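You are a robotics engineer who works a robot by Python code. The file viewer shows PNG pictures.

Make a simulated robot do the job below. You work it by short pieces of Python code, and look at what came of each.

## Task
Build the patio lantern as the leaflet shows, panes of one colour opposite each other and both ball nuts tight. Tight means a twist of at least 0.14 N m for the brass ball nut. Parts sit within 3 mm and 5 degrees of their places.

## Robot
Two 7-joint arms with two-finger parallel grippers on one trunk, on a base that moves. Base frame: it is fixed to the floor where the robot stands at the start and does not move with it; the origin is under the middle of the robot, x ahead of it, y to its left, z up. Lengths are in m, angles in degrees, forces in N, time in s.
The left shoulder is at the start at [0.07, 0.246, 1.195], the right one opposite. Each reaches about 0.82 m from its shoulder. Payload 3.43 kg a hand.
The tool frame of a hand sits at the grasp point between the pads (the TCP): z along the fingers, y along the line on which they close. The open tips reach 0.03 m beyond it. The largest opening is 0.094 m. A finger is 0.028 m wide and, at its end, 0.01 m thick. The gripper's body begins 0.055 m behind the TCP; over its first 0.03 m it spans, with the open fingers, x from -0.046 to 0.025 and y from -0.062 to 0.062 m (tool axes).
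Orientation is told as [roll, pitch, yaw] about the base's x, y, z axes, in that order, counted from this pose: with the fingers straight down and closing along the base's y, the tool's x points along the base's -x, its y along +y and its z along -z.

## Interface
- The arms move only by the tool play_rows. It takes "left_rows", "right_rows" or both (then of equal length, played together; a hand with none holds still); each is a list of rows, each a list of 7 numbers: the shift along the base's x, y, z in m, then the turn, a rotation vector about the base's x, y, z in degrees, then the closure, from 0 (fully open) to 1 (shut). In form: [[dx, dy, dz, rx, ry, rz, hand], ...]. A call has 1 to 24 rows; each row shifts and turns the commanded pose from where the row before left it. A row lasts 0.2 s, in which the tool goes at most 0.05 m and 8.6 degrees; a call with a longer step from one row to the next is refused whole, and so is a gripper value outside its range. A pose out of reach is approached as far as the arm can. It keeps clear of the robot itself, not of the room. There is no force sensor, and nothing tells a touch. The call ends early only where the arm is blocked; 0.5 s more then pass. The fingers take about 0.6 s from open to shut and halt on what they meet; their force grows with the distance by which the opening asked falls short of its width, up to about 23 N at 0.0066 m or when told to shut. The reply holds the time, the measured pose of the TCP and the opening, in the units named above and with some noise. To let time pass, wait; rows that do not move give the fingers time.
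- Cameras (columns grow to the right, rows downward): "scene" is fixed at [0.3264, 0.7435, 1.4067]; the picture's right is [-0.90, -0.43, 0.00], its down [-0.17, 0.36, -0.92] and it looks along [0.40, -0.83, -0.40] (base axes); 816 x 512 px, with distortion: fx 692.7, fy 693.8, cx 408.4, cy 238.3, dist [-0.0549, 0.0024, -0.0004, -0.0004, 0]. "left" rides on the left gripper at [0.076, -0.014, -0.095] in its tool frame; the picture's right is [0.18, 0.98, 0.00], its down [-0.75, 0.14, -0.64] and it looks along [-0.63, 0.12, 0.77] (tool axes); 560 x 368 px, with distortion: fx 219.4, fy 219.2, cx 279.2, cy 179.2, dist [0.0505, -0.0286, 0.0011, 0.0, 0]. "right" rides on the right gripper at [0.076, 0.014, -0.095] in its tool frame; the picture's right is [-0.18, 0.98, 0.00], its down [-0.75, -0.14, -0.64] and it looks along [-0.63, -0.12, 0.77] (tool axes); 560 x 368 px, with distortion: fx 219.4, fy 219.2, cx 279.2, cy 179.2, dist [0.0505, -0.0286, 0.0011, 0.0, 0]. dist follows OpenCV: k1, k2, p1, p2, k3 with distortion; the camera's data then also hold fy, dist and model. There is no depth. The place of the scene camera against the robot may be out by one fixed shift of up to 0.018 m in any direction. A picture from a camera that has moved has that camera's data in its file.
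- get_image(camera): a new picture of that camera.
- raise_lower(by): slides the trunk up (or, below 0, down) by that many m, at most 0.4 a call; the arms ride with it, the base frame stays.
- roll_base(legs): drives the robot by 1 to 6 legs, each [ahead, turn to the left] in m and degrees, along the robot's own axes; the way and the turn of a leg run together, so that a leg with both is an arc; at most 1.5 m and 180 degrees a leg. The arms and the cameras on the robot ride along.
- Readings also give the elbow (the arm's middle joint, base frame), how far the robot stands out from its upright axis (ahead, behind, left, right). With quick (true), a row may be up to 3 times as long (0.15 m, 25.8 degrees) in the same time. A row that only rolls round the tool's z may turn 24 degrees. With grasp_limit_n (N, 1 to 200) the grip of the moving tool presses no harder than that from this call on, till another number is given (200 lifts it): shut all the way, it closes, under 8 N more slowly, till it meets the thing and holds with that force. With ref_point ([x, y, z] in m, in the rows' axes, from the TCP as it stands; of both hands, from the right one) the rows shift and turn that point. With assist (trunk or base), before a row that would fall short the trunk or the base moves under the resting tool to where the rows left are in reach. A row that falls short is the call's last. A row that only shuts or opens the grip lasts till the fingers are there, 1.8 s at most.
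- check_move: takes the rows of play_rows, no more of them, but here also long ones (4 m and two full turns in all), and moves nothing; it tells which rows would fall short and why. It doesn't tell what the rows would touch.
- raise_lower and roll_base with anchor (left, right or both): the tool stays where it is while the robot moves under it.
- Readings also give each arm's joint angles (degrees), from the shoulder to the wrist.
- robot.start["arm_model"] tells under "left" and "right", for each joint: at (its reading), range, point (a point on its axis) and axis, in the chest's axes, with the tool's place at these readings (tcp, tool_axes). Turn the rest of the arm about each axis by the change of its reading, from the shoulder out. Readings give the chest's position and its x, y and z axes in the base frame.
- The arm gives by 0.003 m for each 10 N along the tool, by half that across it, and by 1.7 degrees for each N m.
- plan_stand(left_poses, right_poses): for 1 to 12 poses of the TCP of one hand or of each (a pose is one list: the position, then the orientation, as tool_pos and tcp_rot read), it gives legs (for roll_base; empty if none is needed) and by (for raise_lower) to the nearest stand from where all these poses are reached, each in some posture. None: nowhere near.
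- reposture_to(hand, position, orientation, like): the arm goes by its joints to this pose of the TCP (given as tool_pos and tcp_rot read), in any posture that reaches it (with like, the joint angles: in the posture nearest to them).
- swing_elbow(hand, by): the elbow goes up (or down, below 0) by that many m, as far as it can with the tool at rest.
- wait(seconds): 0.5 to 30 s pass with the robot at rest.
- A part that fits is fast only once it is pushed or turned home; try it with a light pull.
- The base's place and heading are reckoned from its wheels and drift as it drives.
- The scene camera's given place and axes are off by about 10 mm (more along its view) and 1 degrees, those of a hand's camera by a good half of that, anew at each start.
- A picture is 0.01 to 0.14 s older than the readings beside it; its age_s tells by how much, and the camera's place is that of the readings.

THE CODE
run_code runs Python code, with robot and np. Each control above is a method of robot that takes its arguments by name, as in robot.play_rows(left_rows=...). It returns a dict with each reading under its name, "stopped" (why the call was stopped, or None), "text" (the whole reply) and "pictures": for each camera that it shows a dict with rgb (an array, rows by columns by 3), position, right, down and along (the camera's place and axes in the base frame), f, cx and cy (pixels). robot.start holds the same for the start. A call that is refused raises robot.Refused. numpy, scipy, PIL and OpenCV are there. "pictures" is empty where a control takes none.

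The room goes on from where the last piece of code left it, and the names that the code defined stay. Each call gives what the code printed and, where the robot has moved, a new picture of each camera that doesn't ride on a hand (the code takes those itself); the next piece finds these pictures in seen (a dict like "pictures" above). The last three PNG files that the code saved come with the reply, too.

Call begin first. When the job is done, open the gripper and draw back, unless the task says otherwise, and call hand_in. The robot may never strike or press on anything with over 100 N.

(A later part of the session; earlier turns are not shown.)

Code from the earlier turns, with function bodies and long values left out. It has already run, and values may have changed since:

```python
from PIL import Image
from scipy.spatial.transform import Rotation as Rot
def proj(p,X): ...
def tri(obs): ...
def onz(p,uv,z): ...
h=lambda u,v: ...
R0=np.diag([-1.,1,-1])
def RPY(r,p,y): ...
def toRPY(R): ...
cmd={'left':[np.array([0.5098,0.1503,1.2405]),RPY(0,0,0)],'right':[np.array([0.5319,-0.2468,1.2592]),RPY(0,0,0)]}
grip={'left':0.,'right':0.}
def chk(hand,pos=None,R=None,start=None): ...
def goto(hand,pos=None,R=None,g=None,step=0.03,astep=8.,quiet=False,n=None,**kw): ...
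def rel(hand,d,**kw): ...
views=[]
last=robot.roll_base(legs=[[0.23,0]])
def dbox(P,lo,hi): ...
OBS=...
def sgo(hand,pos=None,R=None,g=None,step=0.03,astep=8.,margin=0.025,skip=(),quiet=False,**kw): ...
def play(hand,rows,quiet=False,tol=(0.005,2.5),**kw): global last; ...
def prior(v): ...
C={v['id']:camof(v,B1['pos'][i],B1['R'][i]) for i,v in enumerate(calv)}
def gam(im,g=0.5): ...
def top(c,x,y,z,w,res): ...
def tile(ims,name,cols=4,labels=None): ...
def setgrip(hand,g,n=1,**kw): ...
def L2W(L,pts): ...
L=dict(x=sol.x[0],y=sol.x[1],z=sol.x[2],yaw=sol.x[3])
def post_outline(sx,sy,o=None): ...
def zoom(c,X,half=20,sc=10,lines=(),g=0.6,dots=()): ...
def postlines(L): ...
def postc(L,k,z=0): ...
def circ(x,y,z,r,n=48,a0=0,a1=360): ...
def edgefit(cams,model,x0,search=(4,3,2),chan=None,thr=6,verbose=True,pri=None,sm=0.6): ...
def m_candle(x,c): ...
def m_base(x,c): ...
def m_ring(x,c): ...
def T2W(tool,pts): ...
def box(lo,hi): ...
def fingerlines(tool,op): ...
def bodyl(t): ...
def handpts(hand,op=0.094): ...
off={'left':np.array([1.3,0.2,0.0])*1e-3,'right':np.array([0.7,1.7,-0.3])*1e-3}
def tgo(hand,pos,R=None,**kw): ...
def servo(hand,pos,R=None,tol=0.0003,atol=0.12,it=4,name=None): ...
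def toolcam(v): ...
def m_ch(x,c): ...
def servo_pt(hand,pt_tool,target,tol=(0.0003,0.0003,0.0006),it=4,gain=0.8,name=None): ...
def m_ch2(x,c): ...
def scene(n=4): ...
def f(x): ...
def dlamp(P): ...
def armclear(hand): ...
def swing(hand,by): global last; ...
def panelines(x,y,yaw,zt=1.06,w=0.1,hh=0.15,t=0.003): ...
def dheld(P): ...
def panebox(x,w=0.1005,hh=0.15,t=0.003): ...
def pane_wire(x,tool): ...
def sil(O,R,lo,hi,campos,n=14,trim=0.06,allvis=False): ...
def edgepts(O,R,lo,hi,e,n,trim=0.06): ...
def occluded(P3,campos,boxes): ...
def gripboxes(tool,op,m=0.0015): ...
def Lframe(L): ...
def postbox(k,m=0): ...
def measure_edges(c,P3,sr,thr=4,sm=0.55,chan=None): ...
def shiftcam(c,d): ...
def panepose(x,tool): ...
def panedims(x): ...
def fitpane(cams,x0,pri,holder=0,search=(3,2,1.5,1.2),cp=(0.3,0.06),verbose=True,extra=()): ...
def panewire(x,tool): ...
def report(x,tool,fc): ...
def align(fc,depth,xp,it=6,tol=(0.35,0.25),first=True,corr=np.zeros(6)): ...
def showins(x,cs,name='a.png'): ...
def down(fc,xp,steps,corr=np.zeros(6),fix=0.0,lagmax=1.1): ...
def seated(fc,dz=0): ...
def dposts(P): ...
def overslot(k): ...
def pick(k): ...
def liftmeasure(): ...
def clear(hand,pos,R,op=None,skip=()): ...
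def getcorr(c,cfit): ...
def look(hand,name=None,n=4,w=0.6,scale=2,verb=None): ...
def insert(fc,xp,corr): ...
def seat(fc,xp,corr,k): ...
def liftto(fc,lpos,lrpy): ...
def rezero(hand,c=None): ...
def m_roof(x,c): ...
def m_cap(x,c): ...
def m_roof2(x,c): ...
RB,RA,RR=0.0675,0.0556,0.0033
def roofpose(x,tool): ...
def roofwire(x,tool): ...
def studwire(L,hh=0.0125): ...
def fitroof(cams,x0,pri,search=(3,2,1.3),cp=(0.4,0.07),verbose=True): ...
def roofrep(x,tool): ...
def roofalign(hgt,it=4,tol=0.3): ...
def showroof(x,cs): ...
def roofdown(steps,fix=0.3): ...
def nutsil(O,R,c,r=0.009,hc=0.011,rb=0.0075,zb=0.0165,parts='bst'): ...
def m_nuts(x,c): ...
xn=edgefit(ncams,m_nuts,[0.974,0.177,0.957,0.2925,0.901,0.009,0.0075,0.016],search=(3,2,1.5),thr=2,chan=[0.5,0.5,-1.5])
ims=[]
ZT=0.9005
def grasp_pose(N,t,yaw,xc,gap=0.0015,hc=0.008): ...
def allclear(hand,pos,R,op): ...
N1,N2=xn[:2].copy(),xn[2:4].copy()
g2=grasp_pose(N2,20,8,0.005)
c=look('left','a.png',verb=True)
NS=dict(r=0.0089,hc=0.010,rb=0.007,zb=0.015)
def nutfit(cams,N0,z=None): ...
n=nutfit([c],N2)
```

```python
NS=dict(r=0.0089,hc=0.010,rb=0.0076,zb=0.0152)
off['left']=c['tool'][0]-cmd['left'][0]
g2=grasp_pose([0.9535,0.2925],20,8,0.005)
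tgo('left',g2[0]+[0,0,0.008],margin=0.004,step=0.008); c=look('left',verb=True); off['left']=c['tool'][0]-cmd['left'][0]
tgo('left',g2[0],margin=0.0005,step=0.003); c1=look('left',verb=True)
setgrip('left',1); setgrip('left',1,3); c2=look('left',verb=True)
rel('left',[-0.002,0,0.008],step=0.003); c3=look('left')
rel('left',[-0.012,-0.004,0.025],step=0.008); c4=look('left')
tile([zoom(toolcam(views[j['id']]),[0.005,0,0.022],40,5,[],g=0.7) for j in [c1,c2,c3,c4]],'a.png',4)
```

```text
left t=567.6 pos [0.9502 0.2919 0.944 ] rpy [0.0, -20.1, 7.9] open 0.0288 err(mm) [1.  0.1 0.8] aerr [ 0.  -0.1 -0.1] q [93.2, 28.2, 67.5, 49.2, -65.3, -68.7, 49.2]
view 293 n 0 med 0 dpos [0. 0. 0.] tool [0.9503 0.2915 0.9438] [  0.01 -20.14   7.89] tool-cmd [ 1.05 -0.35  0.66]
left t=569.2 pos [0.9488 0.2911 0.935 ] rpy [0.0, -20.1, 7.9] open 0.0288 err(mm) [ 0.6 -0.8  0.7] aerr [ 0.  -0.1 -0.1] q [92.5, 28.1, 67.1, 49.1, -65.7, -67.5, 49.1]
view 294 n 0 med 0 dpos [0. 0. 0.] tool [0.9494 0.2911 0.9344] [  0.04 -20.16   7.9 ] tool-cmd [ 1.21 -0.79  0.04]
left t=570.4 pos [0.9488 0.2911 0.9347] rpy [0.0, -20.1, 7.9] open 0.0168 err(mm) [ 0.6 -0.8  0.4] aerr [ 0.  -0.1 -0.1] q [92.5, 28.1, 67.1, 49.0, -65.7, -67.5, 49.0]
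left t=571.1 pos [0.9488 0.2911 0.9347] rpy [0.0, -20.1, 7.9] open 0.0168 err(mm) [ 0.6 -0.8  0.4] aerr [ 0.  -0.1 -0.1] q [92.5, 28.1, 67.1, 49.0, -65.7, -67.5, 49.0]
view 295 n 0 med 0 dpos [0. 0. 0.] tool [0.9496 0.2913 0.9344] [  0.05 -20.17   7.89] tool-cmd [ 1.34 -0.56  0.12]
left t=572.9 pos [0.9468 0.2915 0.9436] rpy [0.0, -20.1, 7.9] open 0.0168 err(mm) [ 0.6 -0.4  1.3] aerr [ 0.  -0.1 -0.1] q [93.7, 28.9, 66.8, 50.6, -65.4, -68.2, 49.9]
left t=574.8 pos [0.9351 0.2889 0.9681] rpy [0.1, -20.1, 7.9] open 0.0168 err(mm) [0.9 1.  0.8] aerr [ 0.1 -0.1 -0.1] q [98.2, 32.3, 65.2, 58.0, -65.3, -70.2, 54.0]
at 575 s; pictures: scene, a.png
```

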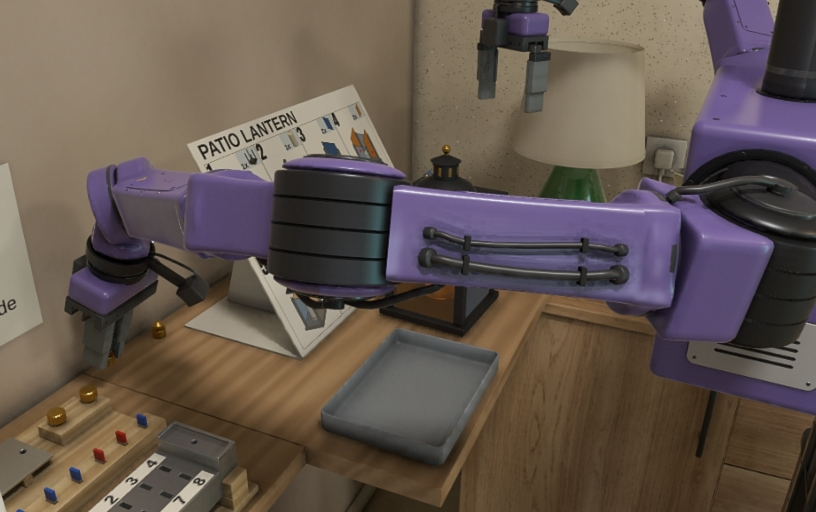

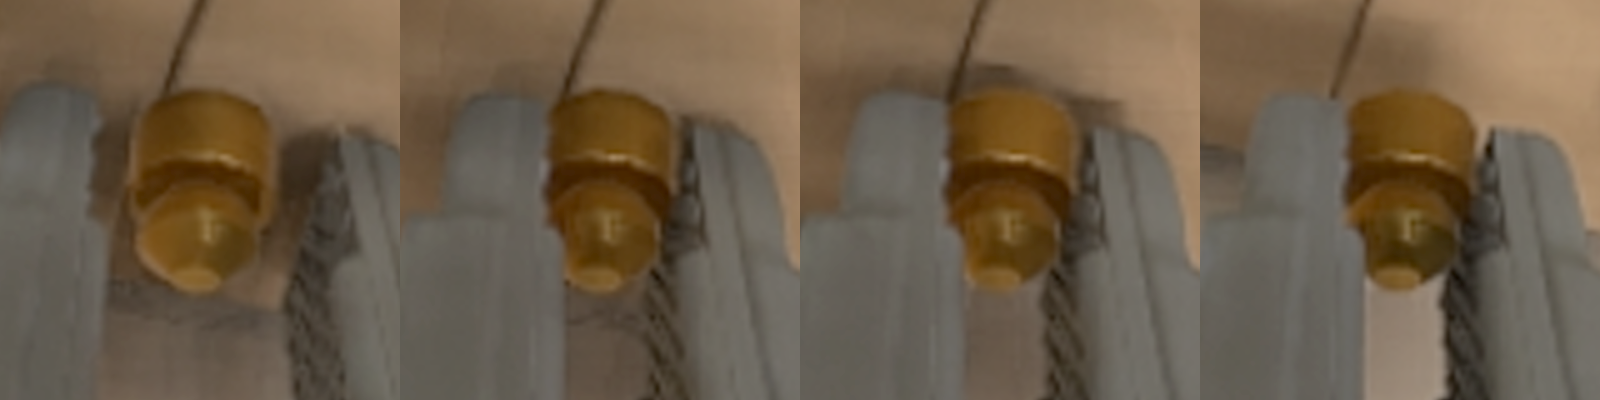

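```python
def setdown(P,gz,N,R,toolN):
    # toolN: base centre of the nut in the tool
    pos=np.r_[N,ZT]-R@toolN
    tgo('left',pos+[0,0,0.035],R,margin=0.01,step=0.02,astep=5)
    c=look('left'); off['left']=c['tool'][0]-cmd['left'][0]
    tgo('left',pos+[0,0,0.005],margin=0.002,step=0.008,quiet=True)
    c=look('left',verb=True); off['left']=c['tool'][0]-cmd['left'][0]
    tgo('left',pos+[0,0,0.0001],margin=-1,step=0.002,quiet=True)
    c1=look('left',verb=True)
    setgrip('left',0.68); c2=look('left')
    rel('left',[-0.003,0,0.04],step=0.01); c3=look('left')
    tile([zoom(toolcam(views[j['id']]),[0.005,0,0.026],40,5,[],g=0.7) for j in [c,c1,c2,c3]],'a.png',4)
    return c2,c3
toolN=c2['tool'][1].T@(np.array([0.9535,0.292,ZT])-c2['tool'][0])
ST=np.array([0.80,0.225])
ca,cb=setdown(None,None,ST,RPY(0,-20,8),toolN)
n=nutfit([cb,scene()],ST)
tgo('left',[n[0],n[1],0.975],[0,0,0],margin=0.01)
cc=look('left','b.png',verb=True); n=nutfit([cb,cc,scene()],n)
```

```text
left t=577.4 pos [0.7962 0.2243 0.9696] rpy [0.1, -20.2, 7.9] open 0.0168 err(mm) [ 1.1 -0.4  0.8] aerr [ 0.1 -0.2 -0.1] q [110.1, 47.3, 58.3, 102.9, -79.3, -72.6, 86.2]
view 299 n 0 med 0 dpos [0. 0. 0.] tool [0.7963 0.224  0.9397] [  0.07 -20.14   7.87] tool-cmd [ 0.92 -0.32  0.44]
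view 300 n 1 med 0 dpos [0. 0. 0.] tool [0.7978 0.2242 0.9346] [  0.03 -20.14   7.92] tool-cmd [ 2.53 -0.45  0.49]
left t=581.9 pos [0.7978 0.2245 0.935 ] rpy [0.0, -20.1, 7.9] open 0.0299 err(mm) [ 2.6 -0.2  0.9] aerr [ 0.  -0.1 -0.1] q [106.9, 45.7, 56.4, 101.4, -83.6, -68.0, 86.7]
left t=584.0 pos [0.7921 0.2245 0.9743] rpy [0.0, -20.1, 7.9] open 0.0299 err(mm) [-0.1 -0.2  0.2] aerr [ 0.  -0.1 -0.1] q [111.6, 47.4, 57.7, 103.8, -78.3, -72.9, 86.5]
fit [0.80107, 0.22489] [(37, 0.29), (29, 0.79)]
left t=585.8 pos [0.7992 0.2256 0.9753] rpy [-0.4, 0.1, -0.1] open 0.0299 err(mm) [-1.   0.4  0.7] aerr [-0.4  0.1 -0.1] q [107.3, 39.3, 61.3, 84.0, -48.0, -88.6, 65.1]
view 303 n 6 med 0 dpos [0. 0. 0.] tool [0.8011 0.2263 0.9746] [-0.35  0.05  0.05] tool-cmd [0.91 1.08 0.02]
fit [0.80123, 0.22615] [(22, 1.04), (39, 0.27), (36, 0.25)]
at 586 s; pictures: scene, a.png, b.png
```

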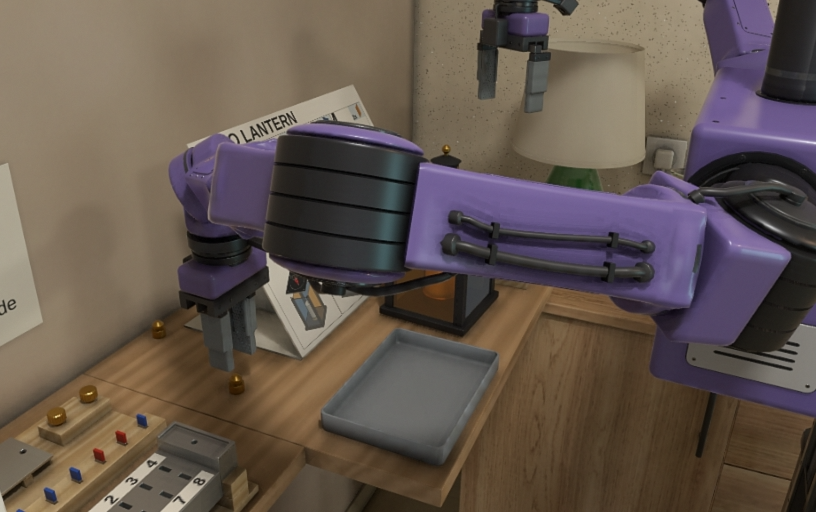

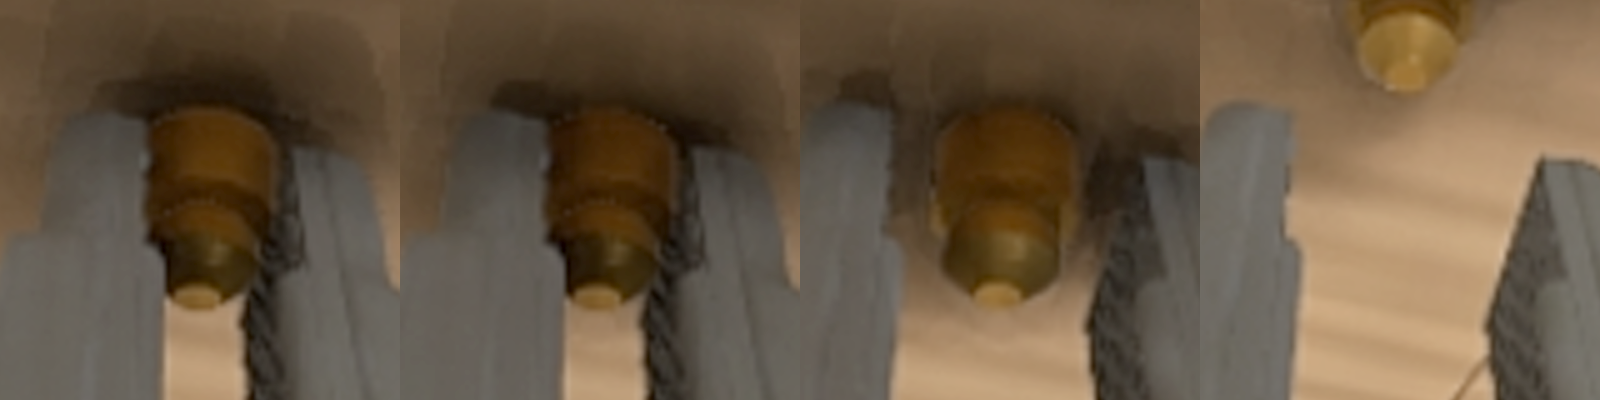

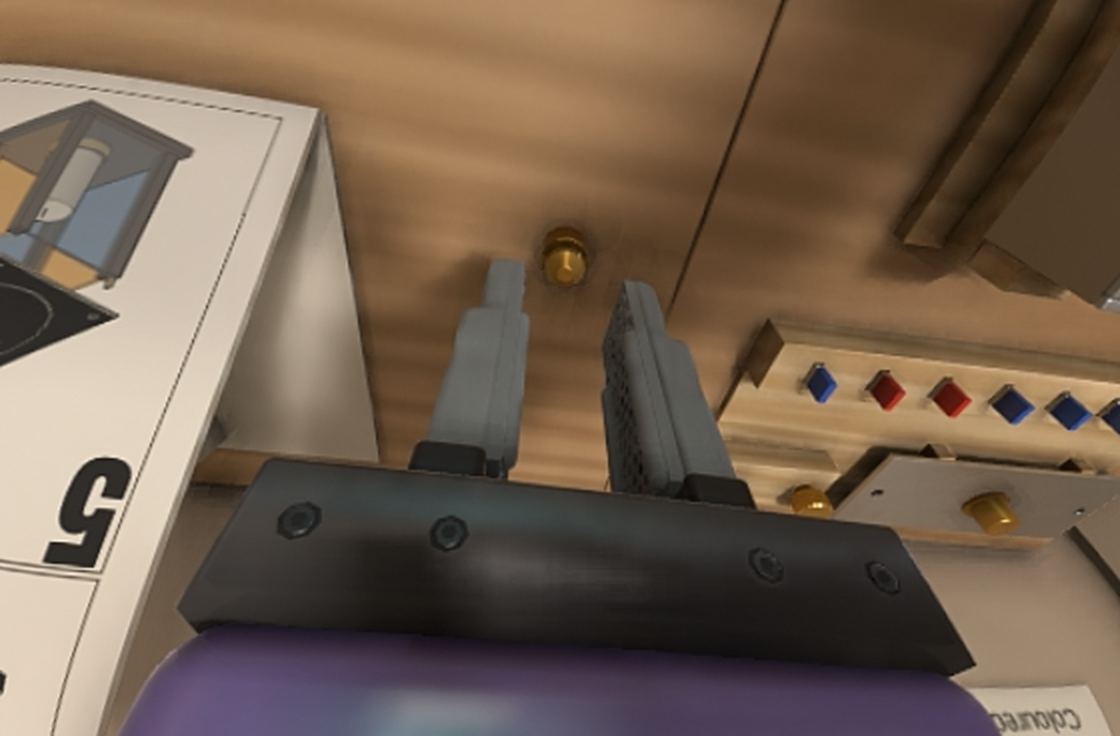

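```python
def vgrasp(n):
    c=look('left'); off['left']=c['tool'][0]-cmd['left'][0]
    tgo('left',[n[0],n[1]-0.0004,ZT+0.040],margin=0.002,step=0.012,quiet=True)
    for k in range(3):
        c=look('left',verb=True); m=nutfit([c],n); t=c['tool'][1].T@(np.r_[m,ZT]-c['tool'][0]); print('nut in tool',np.round(t*1e3,2))
        e=c['tool'][1]@(t-[0.0002,0.0004,0.0318])
        if k==2 or np.abs(e).max()<0.0005: break
        goto('left',cmd['left'][0]+e*[0.9,0.9,1 if k==0 else 0.7],quiet=True,n=3)
    c1=c
    setgrip('left',1); setgrip('left',1,3); c2=look('left')
    rel('left',[0,0,0.008],step=0.003,quiet=True); c3=look('left')
    rel('left',[0,0,0.04],step=0.012); c4=look('left')
    tile([zoom(toolcam(views[j['id']]),[0.0,0,0.022],32,6,[p for p,_ in nutsil(t,R0,toolcam(views[j['id']]),**NS)],g=0.7) for j in [c1,c2,c3,c4]],'a.png',4)
    return t
goto('left',None,[0.2,0,0],quiet=True)
tn=vgrasp(np.array([0.8012,0.2257]))
```

```text
view 305 n 1 med 0 dpos [0. 0. 0.] tool [0.8014 0.2247 0.9397] [ 0.2   0.29 -0.03] tool-cmd [ 2.05 -0.45  0.23]
fit [0.80164, 0.22496] [(37, 0.41)]
nut in tool [-0.44  0.16 39.21]
view 306 n 0 med 0 dpos [0. 0. 0.] tool [0.8018 0.2247 0.9328] [ 0.21  0.25 -0.01] tool-cmd [ 1.91 -0.21  0.76]
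fit [0.80197, 0.2251] [(38, 0.34)]
nut in tool [-0.3   0.27 32.33]
view 307 n 0 med 0 dpos [0. 0. 0.] tool [0.8013 0.2244 0.9328] [0.21 0.23 0.02] tool-cmd [ 1.01 -0.44  1.06]
fit [0.80209, 0.22523] [(38, 0.34)]
nut in tool [-0.87  0.75 32.25]
left t=592.7 pos [0.8013 0.224  0.9323] rpy [0.3, 0.3, 0.0] open 0.0167 err(mm) [ 1.  -0.8  0.6] aerr [ 0.1  0.3 -0. ] q [102.9, 37.5, 59.2, 82.2, -52.3, -82.4, 63.1]
left t=593.4 pos [0.8013 0.224  0.9323] rpy [0.3, 0.3, 0.0] open 0.0167 err(mm) [ 1.  -0.8  0.6] aerr [ 0.1  0.3 -0. ] q [102.9, 37.5, 59.2, 82.3, -52.3, -82.4, 63.1]
left t=597.0 pos [0.8022 0.2253 0.9797] rpy [0.3, 0.3, 0.0] open 0.0167 err(mm) [1.9 0.5 0. ] aerr [ 0.1  0.3 -0. ] q [108.0, 38.5, 60.1, 83.6, -47.5, -88.2, 64.9]
at 598 s; pictures: scene, a.png
```

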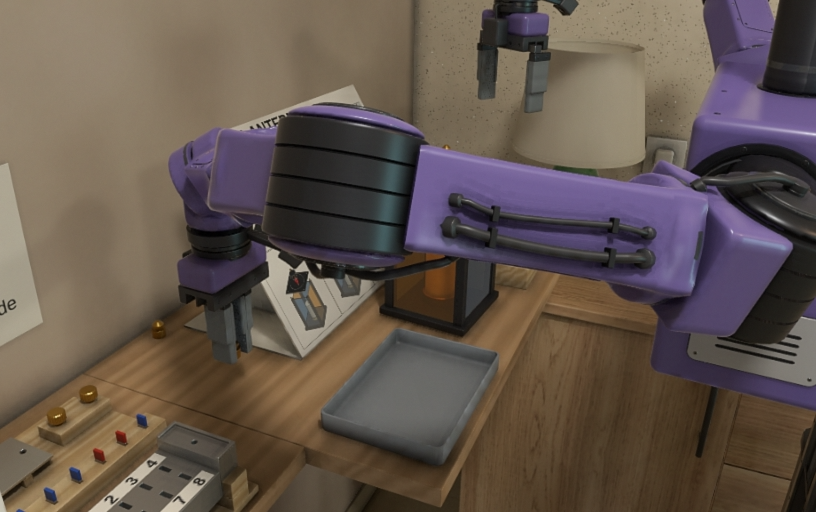

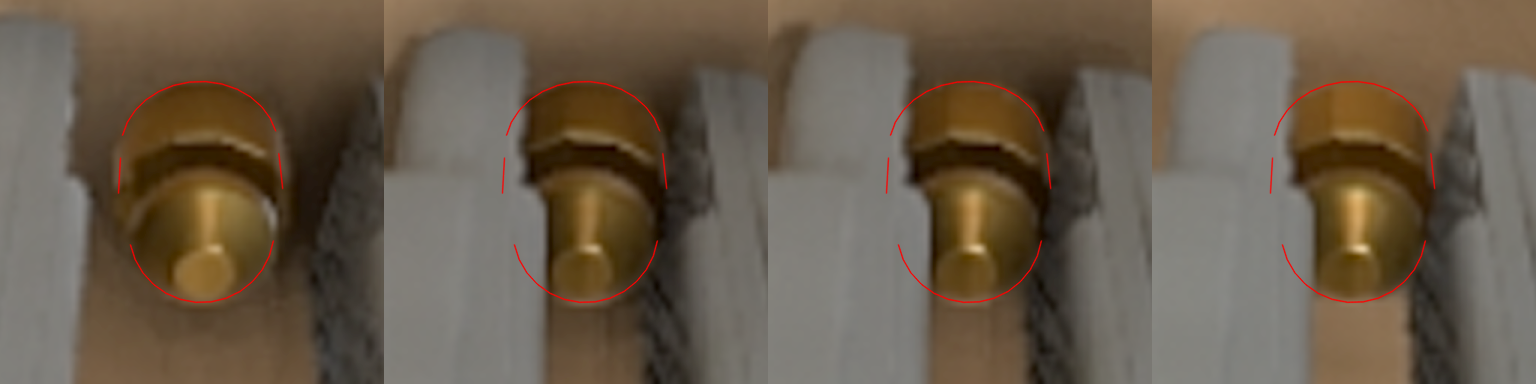

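```python
STUD={'NL':L2W(L,[-RA,RA,0])[0],'FR':L2W(L,[RA,-RA,0])[0]}; ZR=1.0700; ZS=1.0795
print(STUD)
sgo('left',[0.76,0.22,1.13],step=0.025,quiet=True)
sgo('left',[0.64,0.08,1.14],[0,0,20],step=0.025,quiet=True)
tgo('left',[STUD['NL'][0],STUD['NL'][1],1.125],[0,0,45],step=0.02,margin=0.01); armclear('left')
print(last.get("left joints allow a turn about the tool's z of"))
sgo('right',[0.635,-0.215,1.17],[0,-25,90]); armclear('right')
if last['right_elbow'][2]<1.33: swing('right',1.34-last['right_elbow'][2])
sgo('right',[0.635,-0.185,1.15],[0,-42,92]); armclear('right')
cl=look('left','a.png',verb=True); cr=look('right','b.png',verb=True)
```

```text
{'NL': array([ 0.6153, -0.017 ,  1.0671]), 'FR': array([ 0.7225, -0.1321,  1.0671])}
Traceback (most recent call last):
  File "code85", line 6, in <module>
    tgo('left',[STUD['NL'][0],STUD['NL'][1],1.125],[0,0,45],step=0.02,margin=0.01); armclear('left')
    ~~~^^^^^^^^^^^^^^^^^^^^^^^^^^^^^^^^^^^^^^^^^^^^^^^^^^^^^^^^^^^^^^^^^^^^^^^^^^^
  File "code27", line 20, in tgo
    def tgo(hand,pos,R=None,**kw): return sgo(hand,np.array(pos)-off[hand],R,**kw)
                                          ~~~^^^^^^^^^^^^^^^^^^^^^^^^^^^^^^^^^^^^^
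  File "code13", line 49, in sgo
    if c[0]<margin: raise Stop(f'clearance {c}')
                    ^^^^^^^^^^^^^^^^^^^^^^^^^^^^
Stop: clearance (0.0048, 'lantern')
at 602 s; pictures: scene
```

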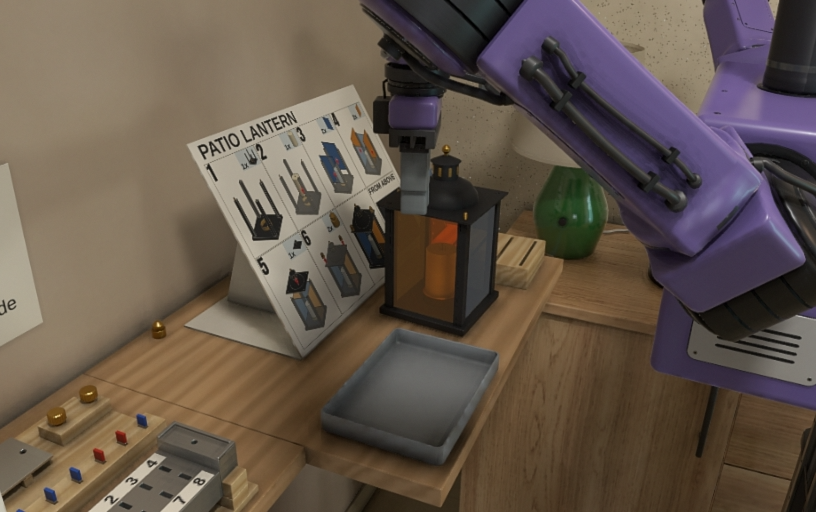

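```python
def dlantern(P):
    Q=(P-Lframe(L)[0])@Lframe(L)[1]; r=np.hypot(Q[:,0],Q[:,1]); z=Q[:,2]-(ZR-L['z'])
    t=np.linspace(0,np.pi/2,30); prof=np.stack([0.047*np.cos(t),0.036*np.sin(t)],1)
    dd=np.linalg.norm(np.stack([r,z],1)[:,None]-prof[None],axis=2).min(1); dd[((r/0.047)**2+(z/0.036)**2<1)&(z>0)]=0
    cyl=lambda R_,H:np.hypot(np.maximum(r-R_,0),np.maximum(z-H,0))
    return np.min([dbox(Q,[-0.068,-0.068,-0.17],[0.068,0.068,ZR-L['z']]),dd,cyl(0.021,0.058),cyl(0.007,0.078)],0)
OBS['lantern']=dlantern
def pathclear(hand,rows,skip=(),start=None):
    p,R=start or cmd[hand]; best=(9,'')
    for w in rows:
        p=p+np.array(w[:3]); R=Rot.from_rotvec(w[3:6],degrees=True).as_matrix()@R
        op=last[hand+'_opening'] if (w[6]==1 and grip[hand]==1) else (1-w[6])*0.094
        best=min(best,clear(hand,p,R,op,skip))
    return best
tgo('left',[STUD['NL'][0],STUD['NL'][1],1.125],[0,0,45],step=0.02,margin=0.01); armclear('left')
print(last.get("left joints allow a turn about the tool's z of"))
sgo('right',[0.635,-0.215,1.17],[0,-25,90]); armclear('right')
if last['right_elbow'][2]<1.33: swing('right',1.34-last['right_elbow'][2])
sgo('right',[0.635,-0.185,1.15],[0,-42,92]); armclear('right')
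cl=look('left','a.png',verb=True); cr=look('right','b.png',verb=True)
```

```text
left t=603.7 pos [ 0.6152 -0.0172  1.1257] rpy [0.3, 0.0, 45.0] open 0.0167 err(mm) [1.7 0.  1.7] aerr [ 0.2  0.2 -0. ] q [141.2, 11.5, 61.6, 104.4, -17.9, -82.8, 139.3]
left elbow [0.4889 0.2787 1.4117] arm clearance lantern 0.123
[360.0, -70.0]
right t=605.3 pos [ 0.6341 -0.2153  1.1704] rpy [-0.2, -24.8, 89.6] open 0.0939 err(mm) [-0.9 -0.3  0.4] aerr [-0.2 -0.2 -0.5] q [145.1, 69.7, 55.4, 118.9, -20.2, -95.4, -16.1]
right elbow [ 0.3812 -0.5096  1.2871] arm clearance lamp 0.064
right t=606.5 pos [ 0.6342 -0.2152  1.1702] rpy [-0.1, -25.0, 90.2] open 0.0939 err(mm) [-0.8 -0.2  0.2] aerr [ 0.  -0.1  0.2] q [163.3, 61.8, 33.6, 118.7, -14.8, -86.8, -27.2]
right elbow [ 0.366  -0.4937  1.3333] arm clearance lamp 0.095
right t=607.6 pos [ 0.634  -0.1854  1.1495] rpy [0.2, -42.0, 91.8] open 0.0939 err(mm) [-1.  -0.4 -0.5] aerr [-0.   0.1 -0.1] q [151.3, 70.9, 40.2, 120.9, -14.4, -76.3, -36.7]
right elbow [ 0.3725 -0.5133  1.2822] arm clearance lamp 0.049
view 311 n 36 med 0.09 dpos [-0.11  0.01 -0.08] tool [ 0.6149 -0.0177  1.1255] [ 0.25 -0.04 45.09] tool-cmd [ 1.44 -0.46  1.53]
view 312 n 93 med 0.07 dpos [-0.25 -0.45 -0.08] tool [ 0.6351 -0.1849  1.1498] [  0.19 -41.97  91.69] tool-cmd [ 0.1   0.11 -0.22]
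at 609 s; pictures: scene, a.png, b.png
```

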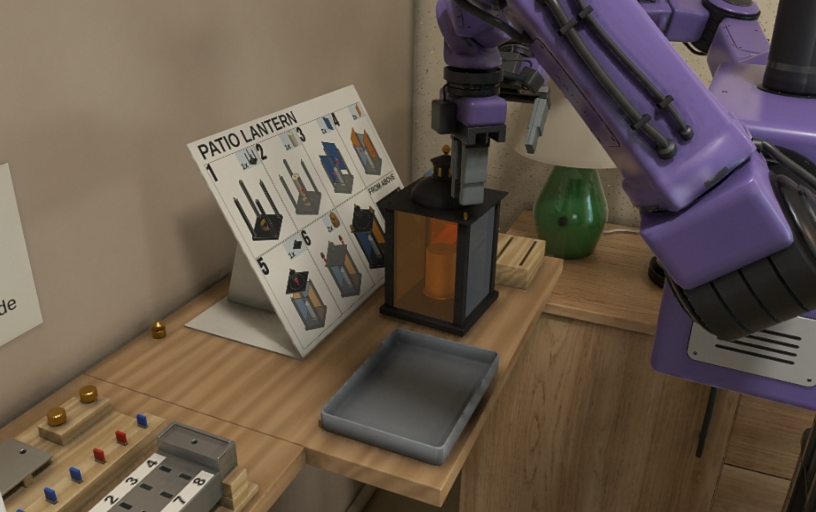

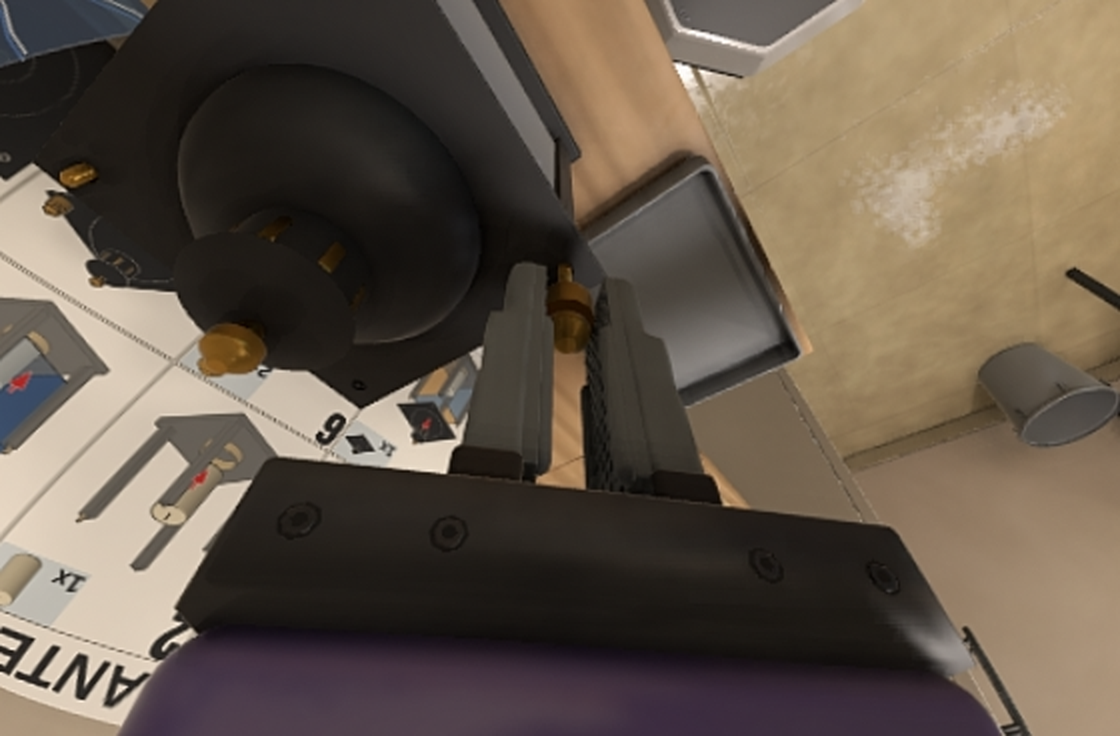

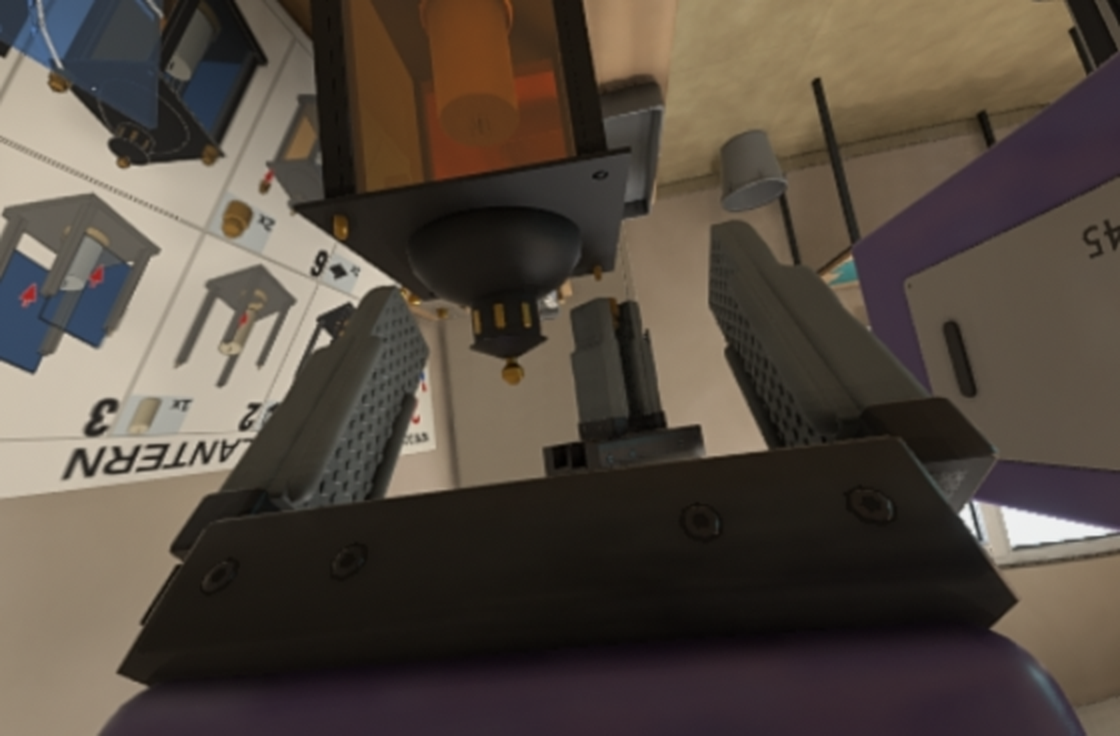

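```python
def studsil(S,c,r,z0,z1,top=True):
    d=c['position'][:2]-S[:2]; a=np.arctan2(d[1],d[0]); out=[]
    for s_ in [1,-1]:
        t=a+s_*np.radians(88); out.append((np.stack([np.full(8,S[0]+r*np.cos(t)),np.full(8,S[1]+r*np.sin(t)),np.linspace(z0,z1,8)],1),0))
    return out
cand=[i for i in C if C[i]['n']>=40]
res={}
for k in ['NL','FR']:
    use=[]
    for i in cand:
        c=C[i]; d=STUD[k]-c['position']; q=proj(c,STUD[k]+[0,0,0.007])
        if np.linalg.norm(d)<0.235 and np.hypot(*d[:2])>0.05 and d@c['along']>0 and 5<q[0]<555 and 5<q[1]<215 and (i<41 or i in(41,56,88,89,90,109,143,150,259,260,312)):
            if not occluded(np.array([STUD[k]+[0,0,0.007]]),c['position'],gripboxes(c['tool'],views[i]['open'],0.004))[0]: use.append(i)
    x=edgefit([C[i] for i in use],lambda x,c:studsil(x,c,x[2],1.072,1.077),[STUD[k][0],STUD[k][1],0.0026],search=(2,1.5,1.2),thr=3,chan=[0.7,0.5,-1.2]); print(k,use,(x[:2]-STUD[k][:2])*1e3); res[k]=x
def nutwire(tool,t):
    return [T2W(tool,circ(t[0],t[1],t[2]-z,r,24)) for z,r in [(0,0.0087),(0.010,0.0087),(0.0225,0.003)]]
def stw(k): return [(circ(STUD[k][0],STUD[k][1],z,r,20),(0,255,0)) for z,r in [(ZR,0.0025),(ZS-0.001,0.0025),(ZS,0.0016)]]
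tn=np.array([-0.0008,0.0005,0.0322])
ln=nutwire(cl['tool'],tn)+stw('NL')
X=STUD['NL']+[0,0,0.024]
tile([zoom(cl,X,(25,35),8,ln),zoom(cl,X,(25,35),8,[]),zoom(cr,X,(25,35),8,ln),zoom(cr,X,(25,35),8,[])],'a.png',4)
```

```text
fit [0.61501, -0.0165, 0.00213] [(10, 0.49), (16, 0.12), (16, 0.38), (13, 0.24)]
NL [11, 32, 35, 36, 143] [-0.3179  0.542 ]
fit [0.72284, -0.13197, 0.00238] [(16, 0.18), (16, 0.14), (16, 0.13), (16, 0.25)]
FR [11, 20, 36, 312] [0.3248 0.1378]
at 609 s; pictures: a.png
```

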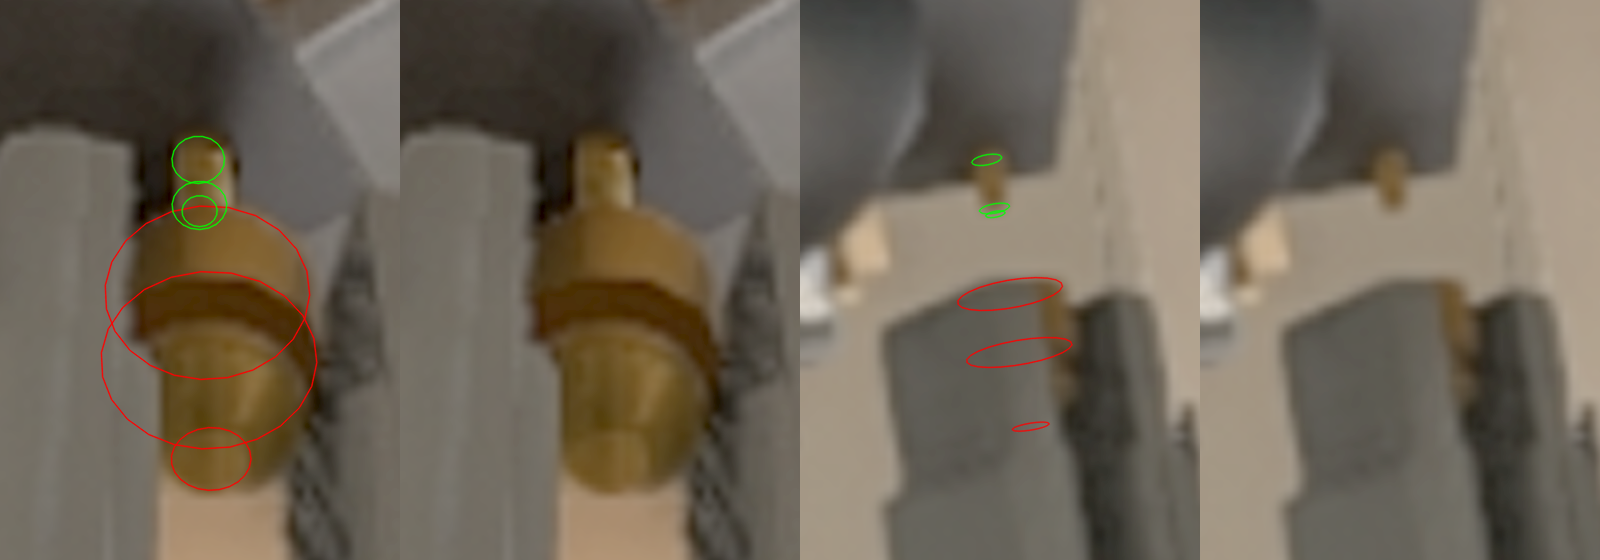

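```python
STUD['NL']=np.array([0.6150,-0.0165,L['z']]); STUD['FR']=np.array([0.7228,-0.1320,L['z']])
rezero('left',cl)
tg=np.r_[STUD['NL'][:2],ZS+0.002]
e=tg-T2W(cl['tool'],tn)[0]; rel('left',e,step=0.004)
cl=servo_pt('left',tn,tg,tol=(0.0003,0.0003,0.0007))
cr=look('right'); sc=scene()
def shownut(k,cl,cr,sc,name='a.png'):
    ln=nutwire(cl['tool'],tn)+stw(k); X=STUD[k]+[0,0,0.016]
    tile([zoom(cl,X,(25,30),8,ln),zoom(cl,X,(25,30),8,[]),zoom(cr,X,(20,24),10,ln),zoom(sc,X,(20,24),10,ln)],name,4)
shownut('NL',cl,cr,sc)
```

```text
left t=609.8 pos [ 0.6137 -0.0185  1.1141] rpy [0.3, -0.1, 45.0] open 0.0167 err(mm) [-1.2 -1.   0.4] aerr [0.3 0.1 0. ] q [139.9, 11.4, 61.4, 105.2, -19.9, -81.4, 139.8]
   e [-0.18 -0.02 -0.15]
at 611 s; pictures: scene, a.png
```

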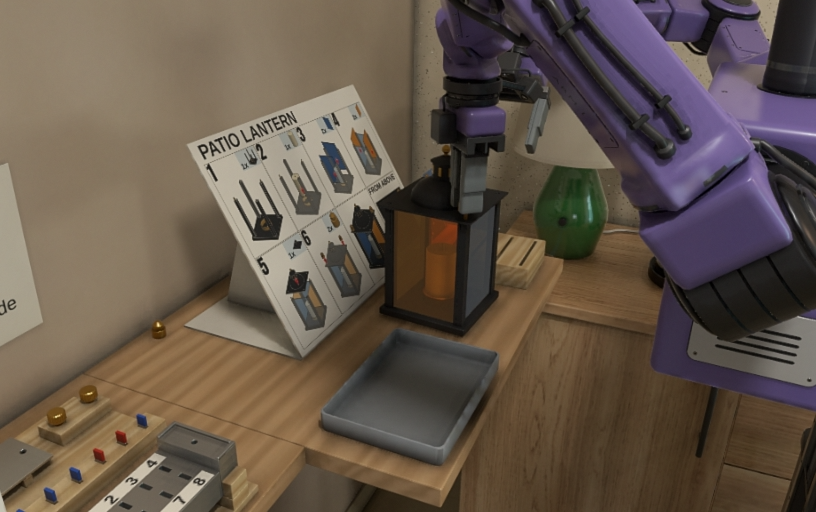

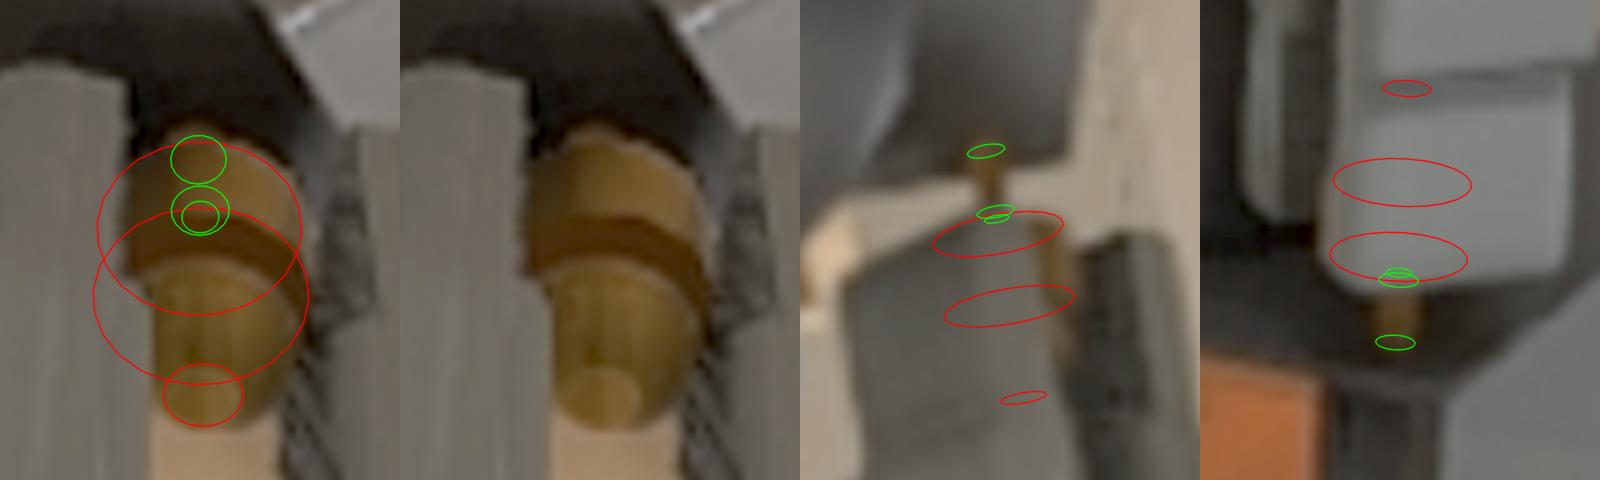

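```python
def nutstate(k,c,pre=''):
    p=T2W(c['tool'],tn)[0]; lag=(c['tool'][0]-cmd['left'][0])*1e3; dr=Rot.from_matrix(c['tool'][1]@cmd['left'][1].T).as_rotvec(degrees=True)
    print(pre,f"n={c['n']} yaw {toRPY(c['tool'][1])[2]:.2f} nut-stud {np.round((p[:2]-STUD[k][:2])*1e3,2)} above roof {(p[2]-ZR)*1e3:.2f} lag {np.round(lag,2)} drot {np.round(dr,2)} open {last['left_opening']}")
    return p,lag,dr
p,lag0,_=nutstate('NL',cl)
for i in range(9):
    d=np.r_[-(p[:2]-STUD['NL'][:2])*0.3,-0.001]; goto('left',cmd['left'][0]+d,quiet=True,n=2)
    cl=look('left'); p,lag,_=nutstate('NL',cl)
    if lag[2]-lag0[2]>1.1: break
cr=look('right'); sc=scene(); shownut('NL',cl,cr,sc)
```

```text
n=23 yaw 45.09 nut-stud [0.18 0.02] above roof 11.65 lag [0.19 0.   0.15] drot [0.23 0.18 0.09] open 0.0167
 n=22 yaw 45.11 nut-stud [-0.1   0.73] above roof 10.26 lag [-0.05  0.71 -0.24] drot [0.25 0.14 0.11] open 0.0167
 n=19 yaw 45.07 nut-stud [0.06 0.65] above roof 8.83 lag [ 0.07  0.86 -0.67] drot [0.23 0.13 0.07] open 0.0167
 n=19 yaw 45.07 nut-stud [0.22 0.5 ] above roof 8.66 lag [0.25 0.91 0.16] drot [0.22 0.13 0.07] open 0.0167
 n=17 yaw 45.08 nut-stud [0.31 0.25] above roof 7.33 lag [ 0.41  0.81 -0.17] drot [0.21 0.13 0.08] open 0.0167
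 n=16 yaw 45.08 nut-stud [-0.35 -0.03] above roof 6.68 lag [-0.16  0.6   0.18] drot [0.23 0.14 0.08] open 0.0167
 n=16 yaw 45.04 nut-stud [-0.34  0.  ] above roof 5.39 lag [-0.26  0.63 -0.11] drot [0.22 0.13 0.04] open 0.0167
 n=15 yaw 45.04 nut-stud [-0.1 -0.2] above roof 4.17 lag [-0.11  0.42 -0.33] drot [0.22 0.15 0.04] open 0.0167
 n=14 yaw 45.05 nut-stud [ 0.27 -0.09] above roof 2.99 lag [ 0.22  0.47 -0.51] drot [0.22 0.12 0.05] open 0.0169
 n=14 yaw 45.04 nut-stud [ 0.27 -0.01] above roof 3.06 lag [0.3  0.54 0.56] drot [0.2  0.13 0.04] open 0.0169
at 623 s; pictures: scene, a.png
```

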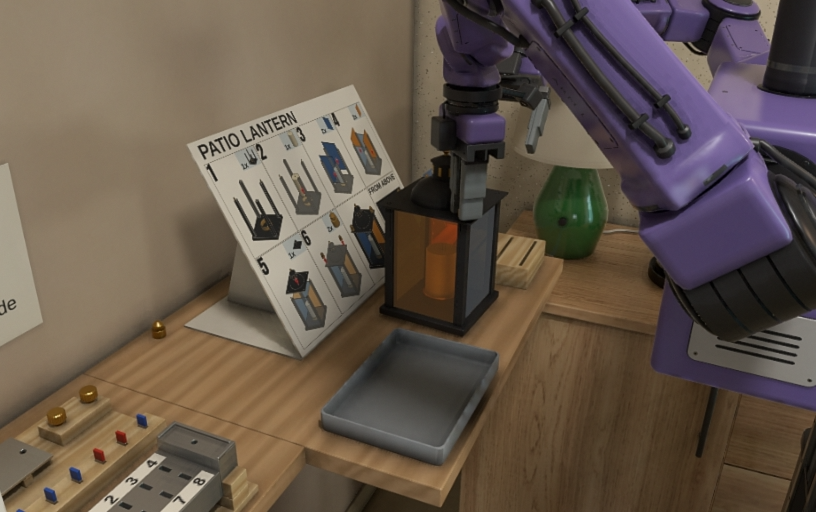

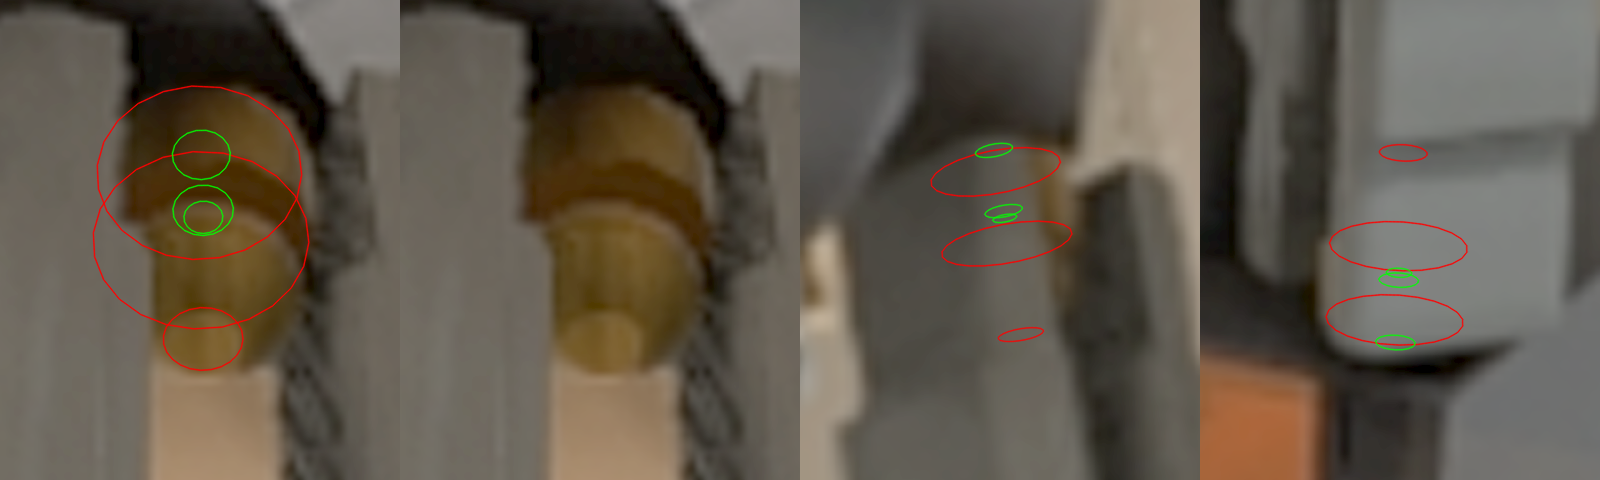

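```python
def turnrows(deg,dz=0,dxy=(0,0),astep=8,pivot=None):
    n=max(1,int(np.ceil(abs(deg)/astep))); p,R=cmd['left'][0].copy(),cmd['left'][1].copy(); piv=tn if pivot is None else pivot; rows=[]
    dR=Rot.from_euler('z',deg/n,degrees=True).as_matrix()
    for i in range(n):
        l_=R@piv; d=l_-dR@l_+np.r_[dxy,dz]/n; rows.append([*map(float,d),0.,0.,deg/n,grip['left']]); R=dR@R
    return rows
TURN=0.
nutims=[]
def turn(k,deg,dz=0,dxy=(0,0),astep=8,lookit=True):
    global TURN
    rows=turnrows(deg,dz,dxy,astep)
    t=robot.check_move(left_rows=rows[:24])['text']; assert 'every row is in reach' in t,t
    cc=pathclear('left',rows,skip=('lantern',)); assert cc[0]>0.012,cc
    play('left',rows,quiet=True,tol=(0.006,3))
    if grip['left']==1: TURN+=-deg
    if lookit:
        c=look('left',w=0.5,n=2); r=nutstate(k,c,f'turned {TURN:.0f} q7 {last["left_joint angles"][6]}')
        nutims.append((zoom(toolcam(views[c['id']]),[0,0,0.022],(20,26),5,[],g=0.5),f'{TURN:.0f}'))
        return c,r
def shownuts(n=16,name='a.png'): tile([i for i,_ in nutims[-n:]],name,8,[l_ for _,l_ in nutims[-n:]])
rel('left',[0,0,-0.0006],quiet=True); cl=look('left'); nutstate('NL',cl)
for d in [-20,-25,-40,-40,-40]:
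    cl,r=turn('NL',d,dz=0.0008*d/360)
shownuts()
```

```text
n=14 yaw 45.04 nut-stud [ 0.24 -0.01] above roof 3.01 lag [0.26 0.54 1.11] drot [0.2  0.11 0.04] open 0.0169
turned 20 q7 124.3 n=16 yaw 25.15 nut-stud [0.31 0.02] above roof 3.02 lag [0.28 0.52 1.16] drot [0.29 0.02 0.15] open 0.0169
turned 45 q7 104.9 n=7 yaw 0.19 nut-stud [ 0.78 -0.16] above roof 2.87 lag [0.66 0.32 1.07] drot [ 0.32 -0.14  0.19] open 0.0169
turned 85 q7 72.9 n=37 yaw -39.85 nut-stud [ 0.85 -0.28] above roof 2.00 lag [0.69 0.27 0.29] drot [ 0.19 -0.2   0.15] open 0.0168
turned 125 q7 39.6 n=65 yaw -79.93 nut-stud [ 0.42 -0.61] above roof 2.22 lag [0.26 0.01 0.6 ] drot [ 0.08 -0.21  0.07] open 0.0168
turned 165 q7 6.6 n=39 yaw -120.03 nut-stud [ 0.07 -0.37] above roof 1.98 lag [-0.12  0.35  0.44] drot [-0.11 -0.27 -0.03] open 0.0168
at 633 s; pictures: scene, a.png
```

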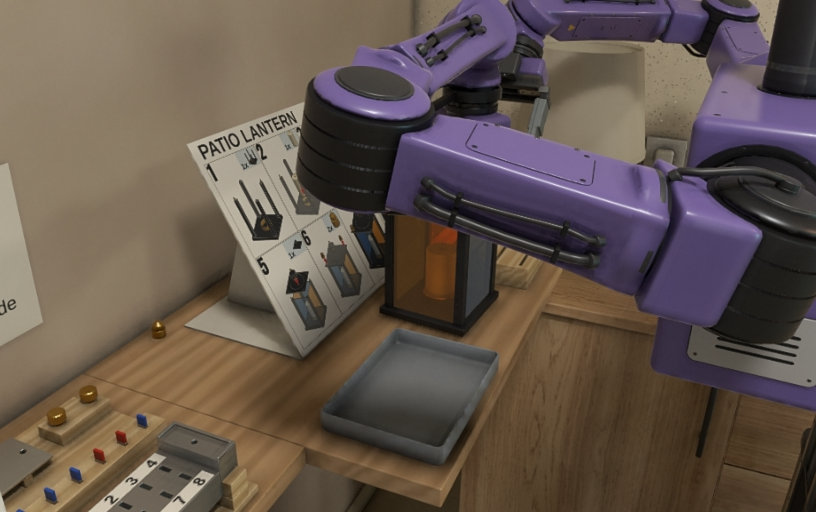

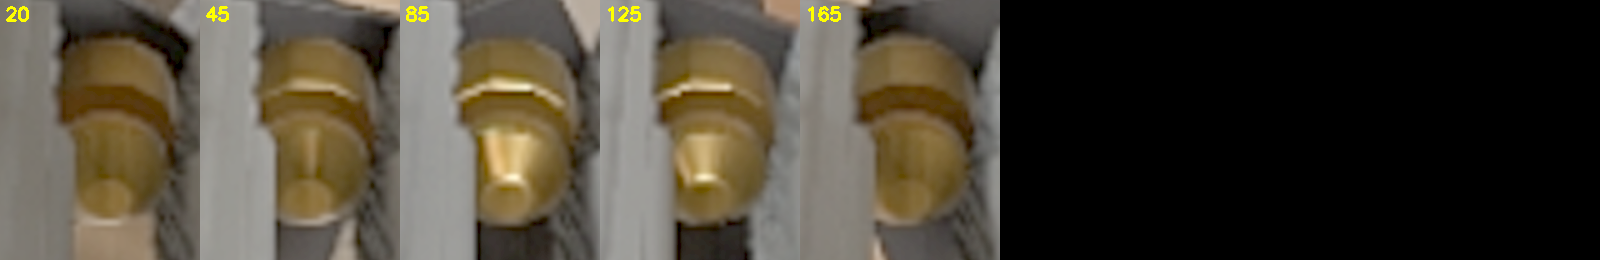

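```python
armclear('left')
for d in [-40,-40,-40]:
    cl,r=turn('NL',d,dz=0.0015*d/360)
    if armclear('left')<0.05: break
shownuts()
print(last.get("left joints allow a turn about the tool's z of"))
cr=look('right','b.png')
```

```text
left elbow [0.5712 0.3148 1.2604] arm clearance lantern 0.106
turned 205 q7 -26.2 n=0 yaw -160.14 nut-stud [-0.   -1.31] above roof 2.12 lag [-0.18 -0.55  0.76] drot [-0.19 -0.23 -0.15] open 0.0168
left elbow [0.5788 0.3106 1.2244] arm clearance lantern 0.104
turned 245 q7 -57.2 n=0 yaw 160.04 nut-stud [-0.   -1.85] above roof 2.38 lag [-0.15 -1.03  1.18] drot [-0.29 -0.2   0.04] open 0.0168
left elbow [0.5829 0.3    1.1876] arm clearance lantern 0.105
turned 285 q7 -96.5 n=11 yaw 119.82 nut-stud [-0.18 -0.43] above roof 2.91 lag [-0.25  0.36  1.88] drot [-0.23 -0.05 -0.18] open 0.0168
left elbow [0.5839 0.2997 1.1843] arm clearance lantern 0.104
None
at 640 s; pictures: scene, a.png, b.png
```

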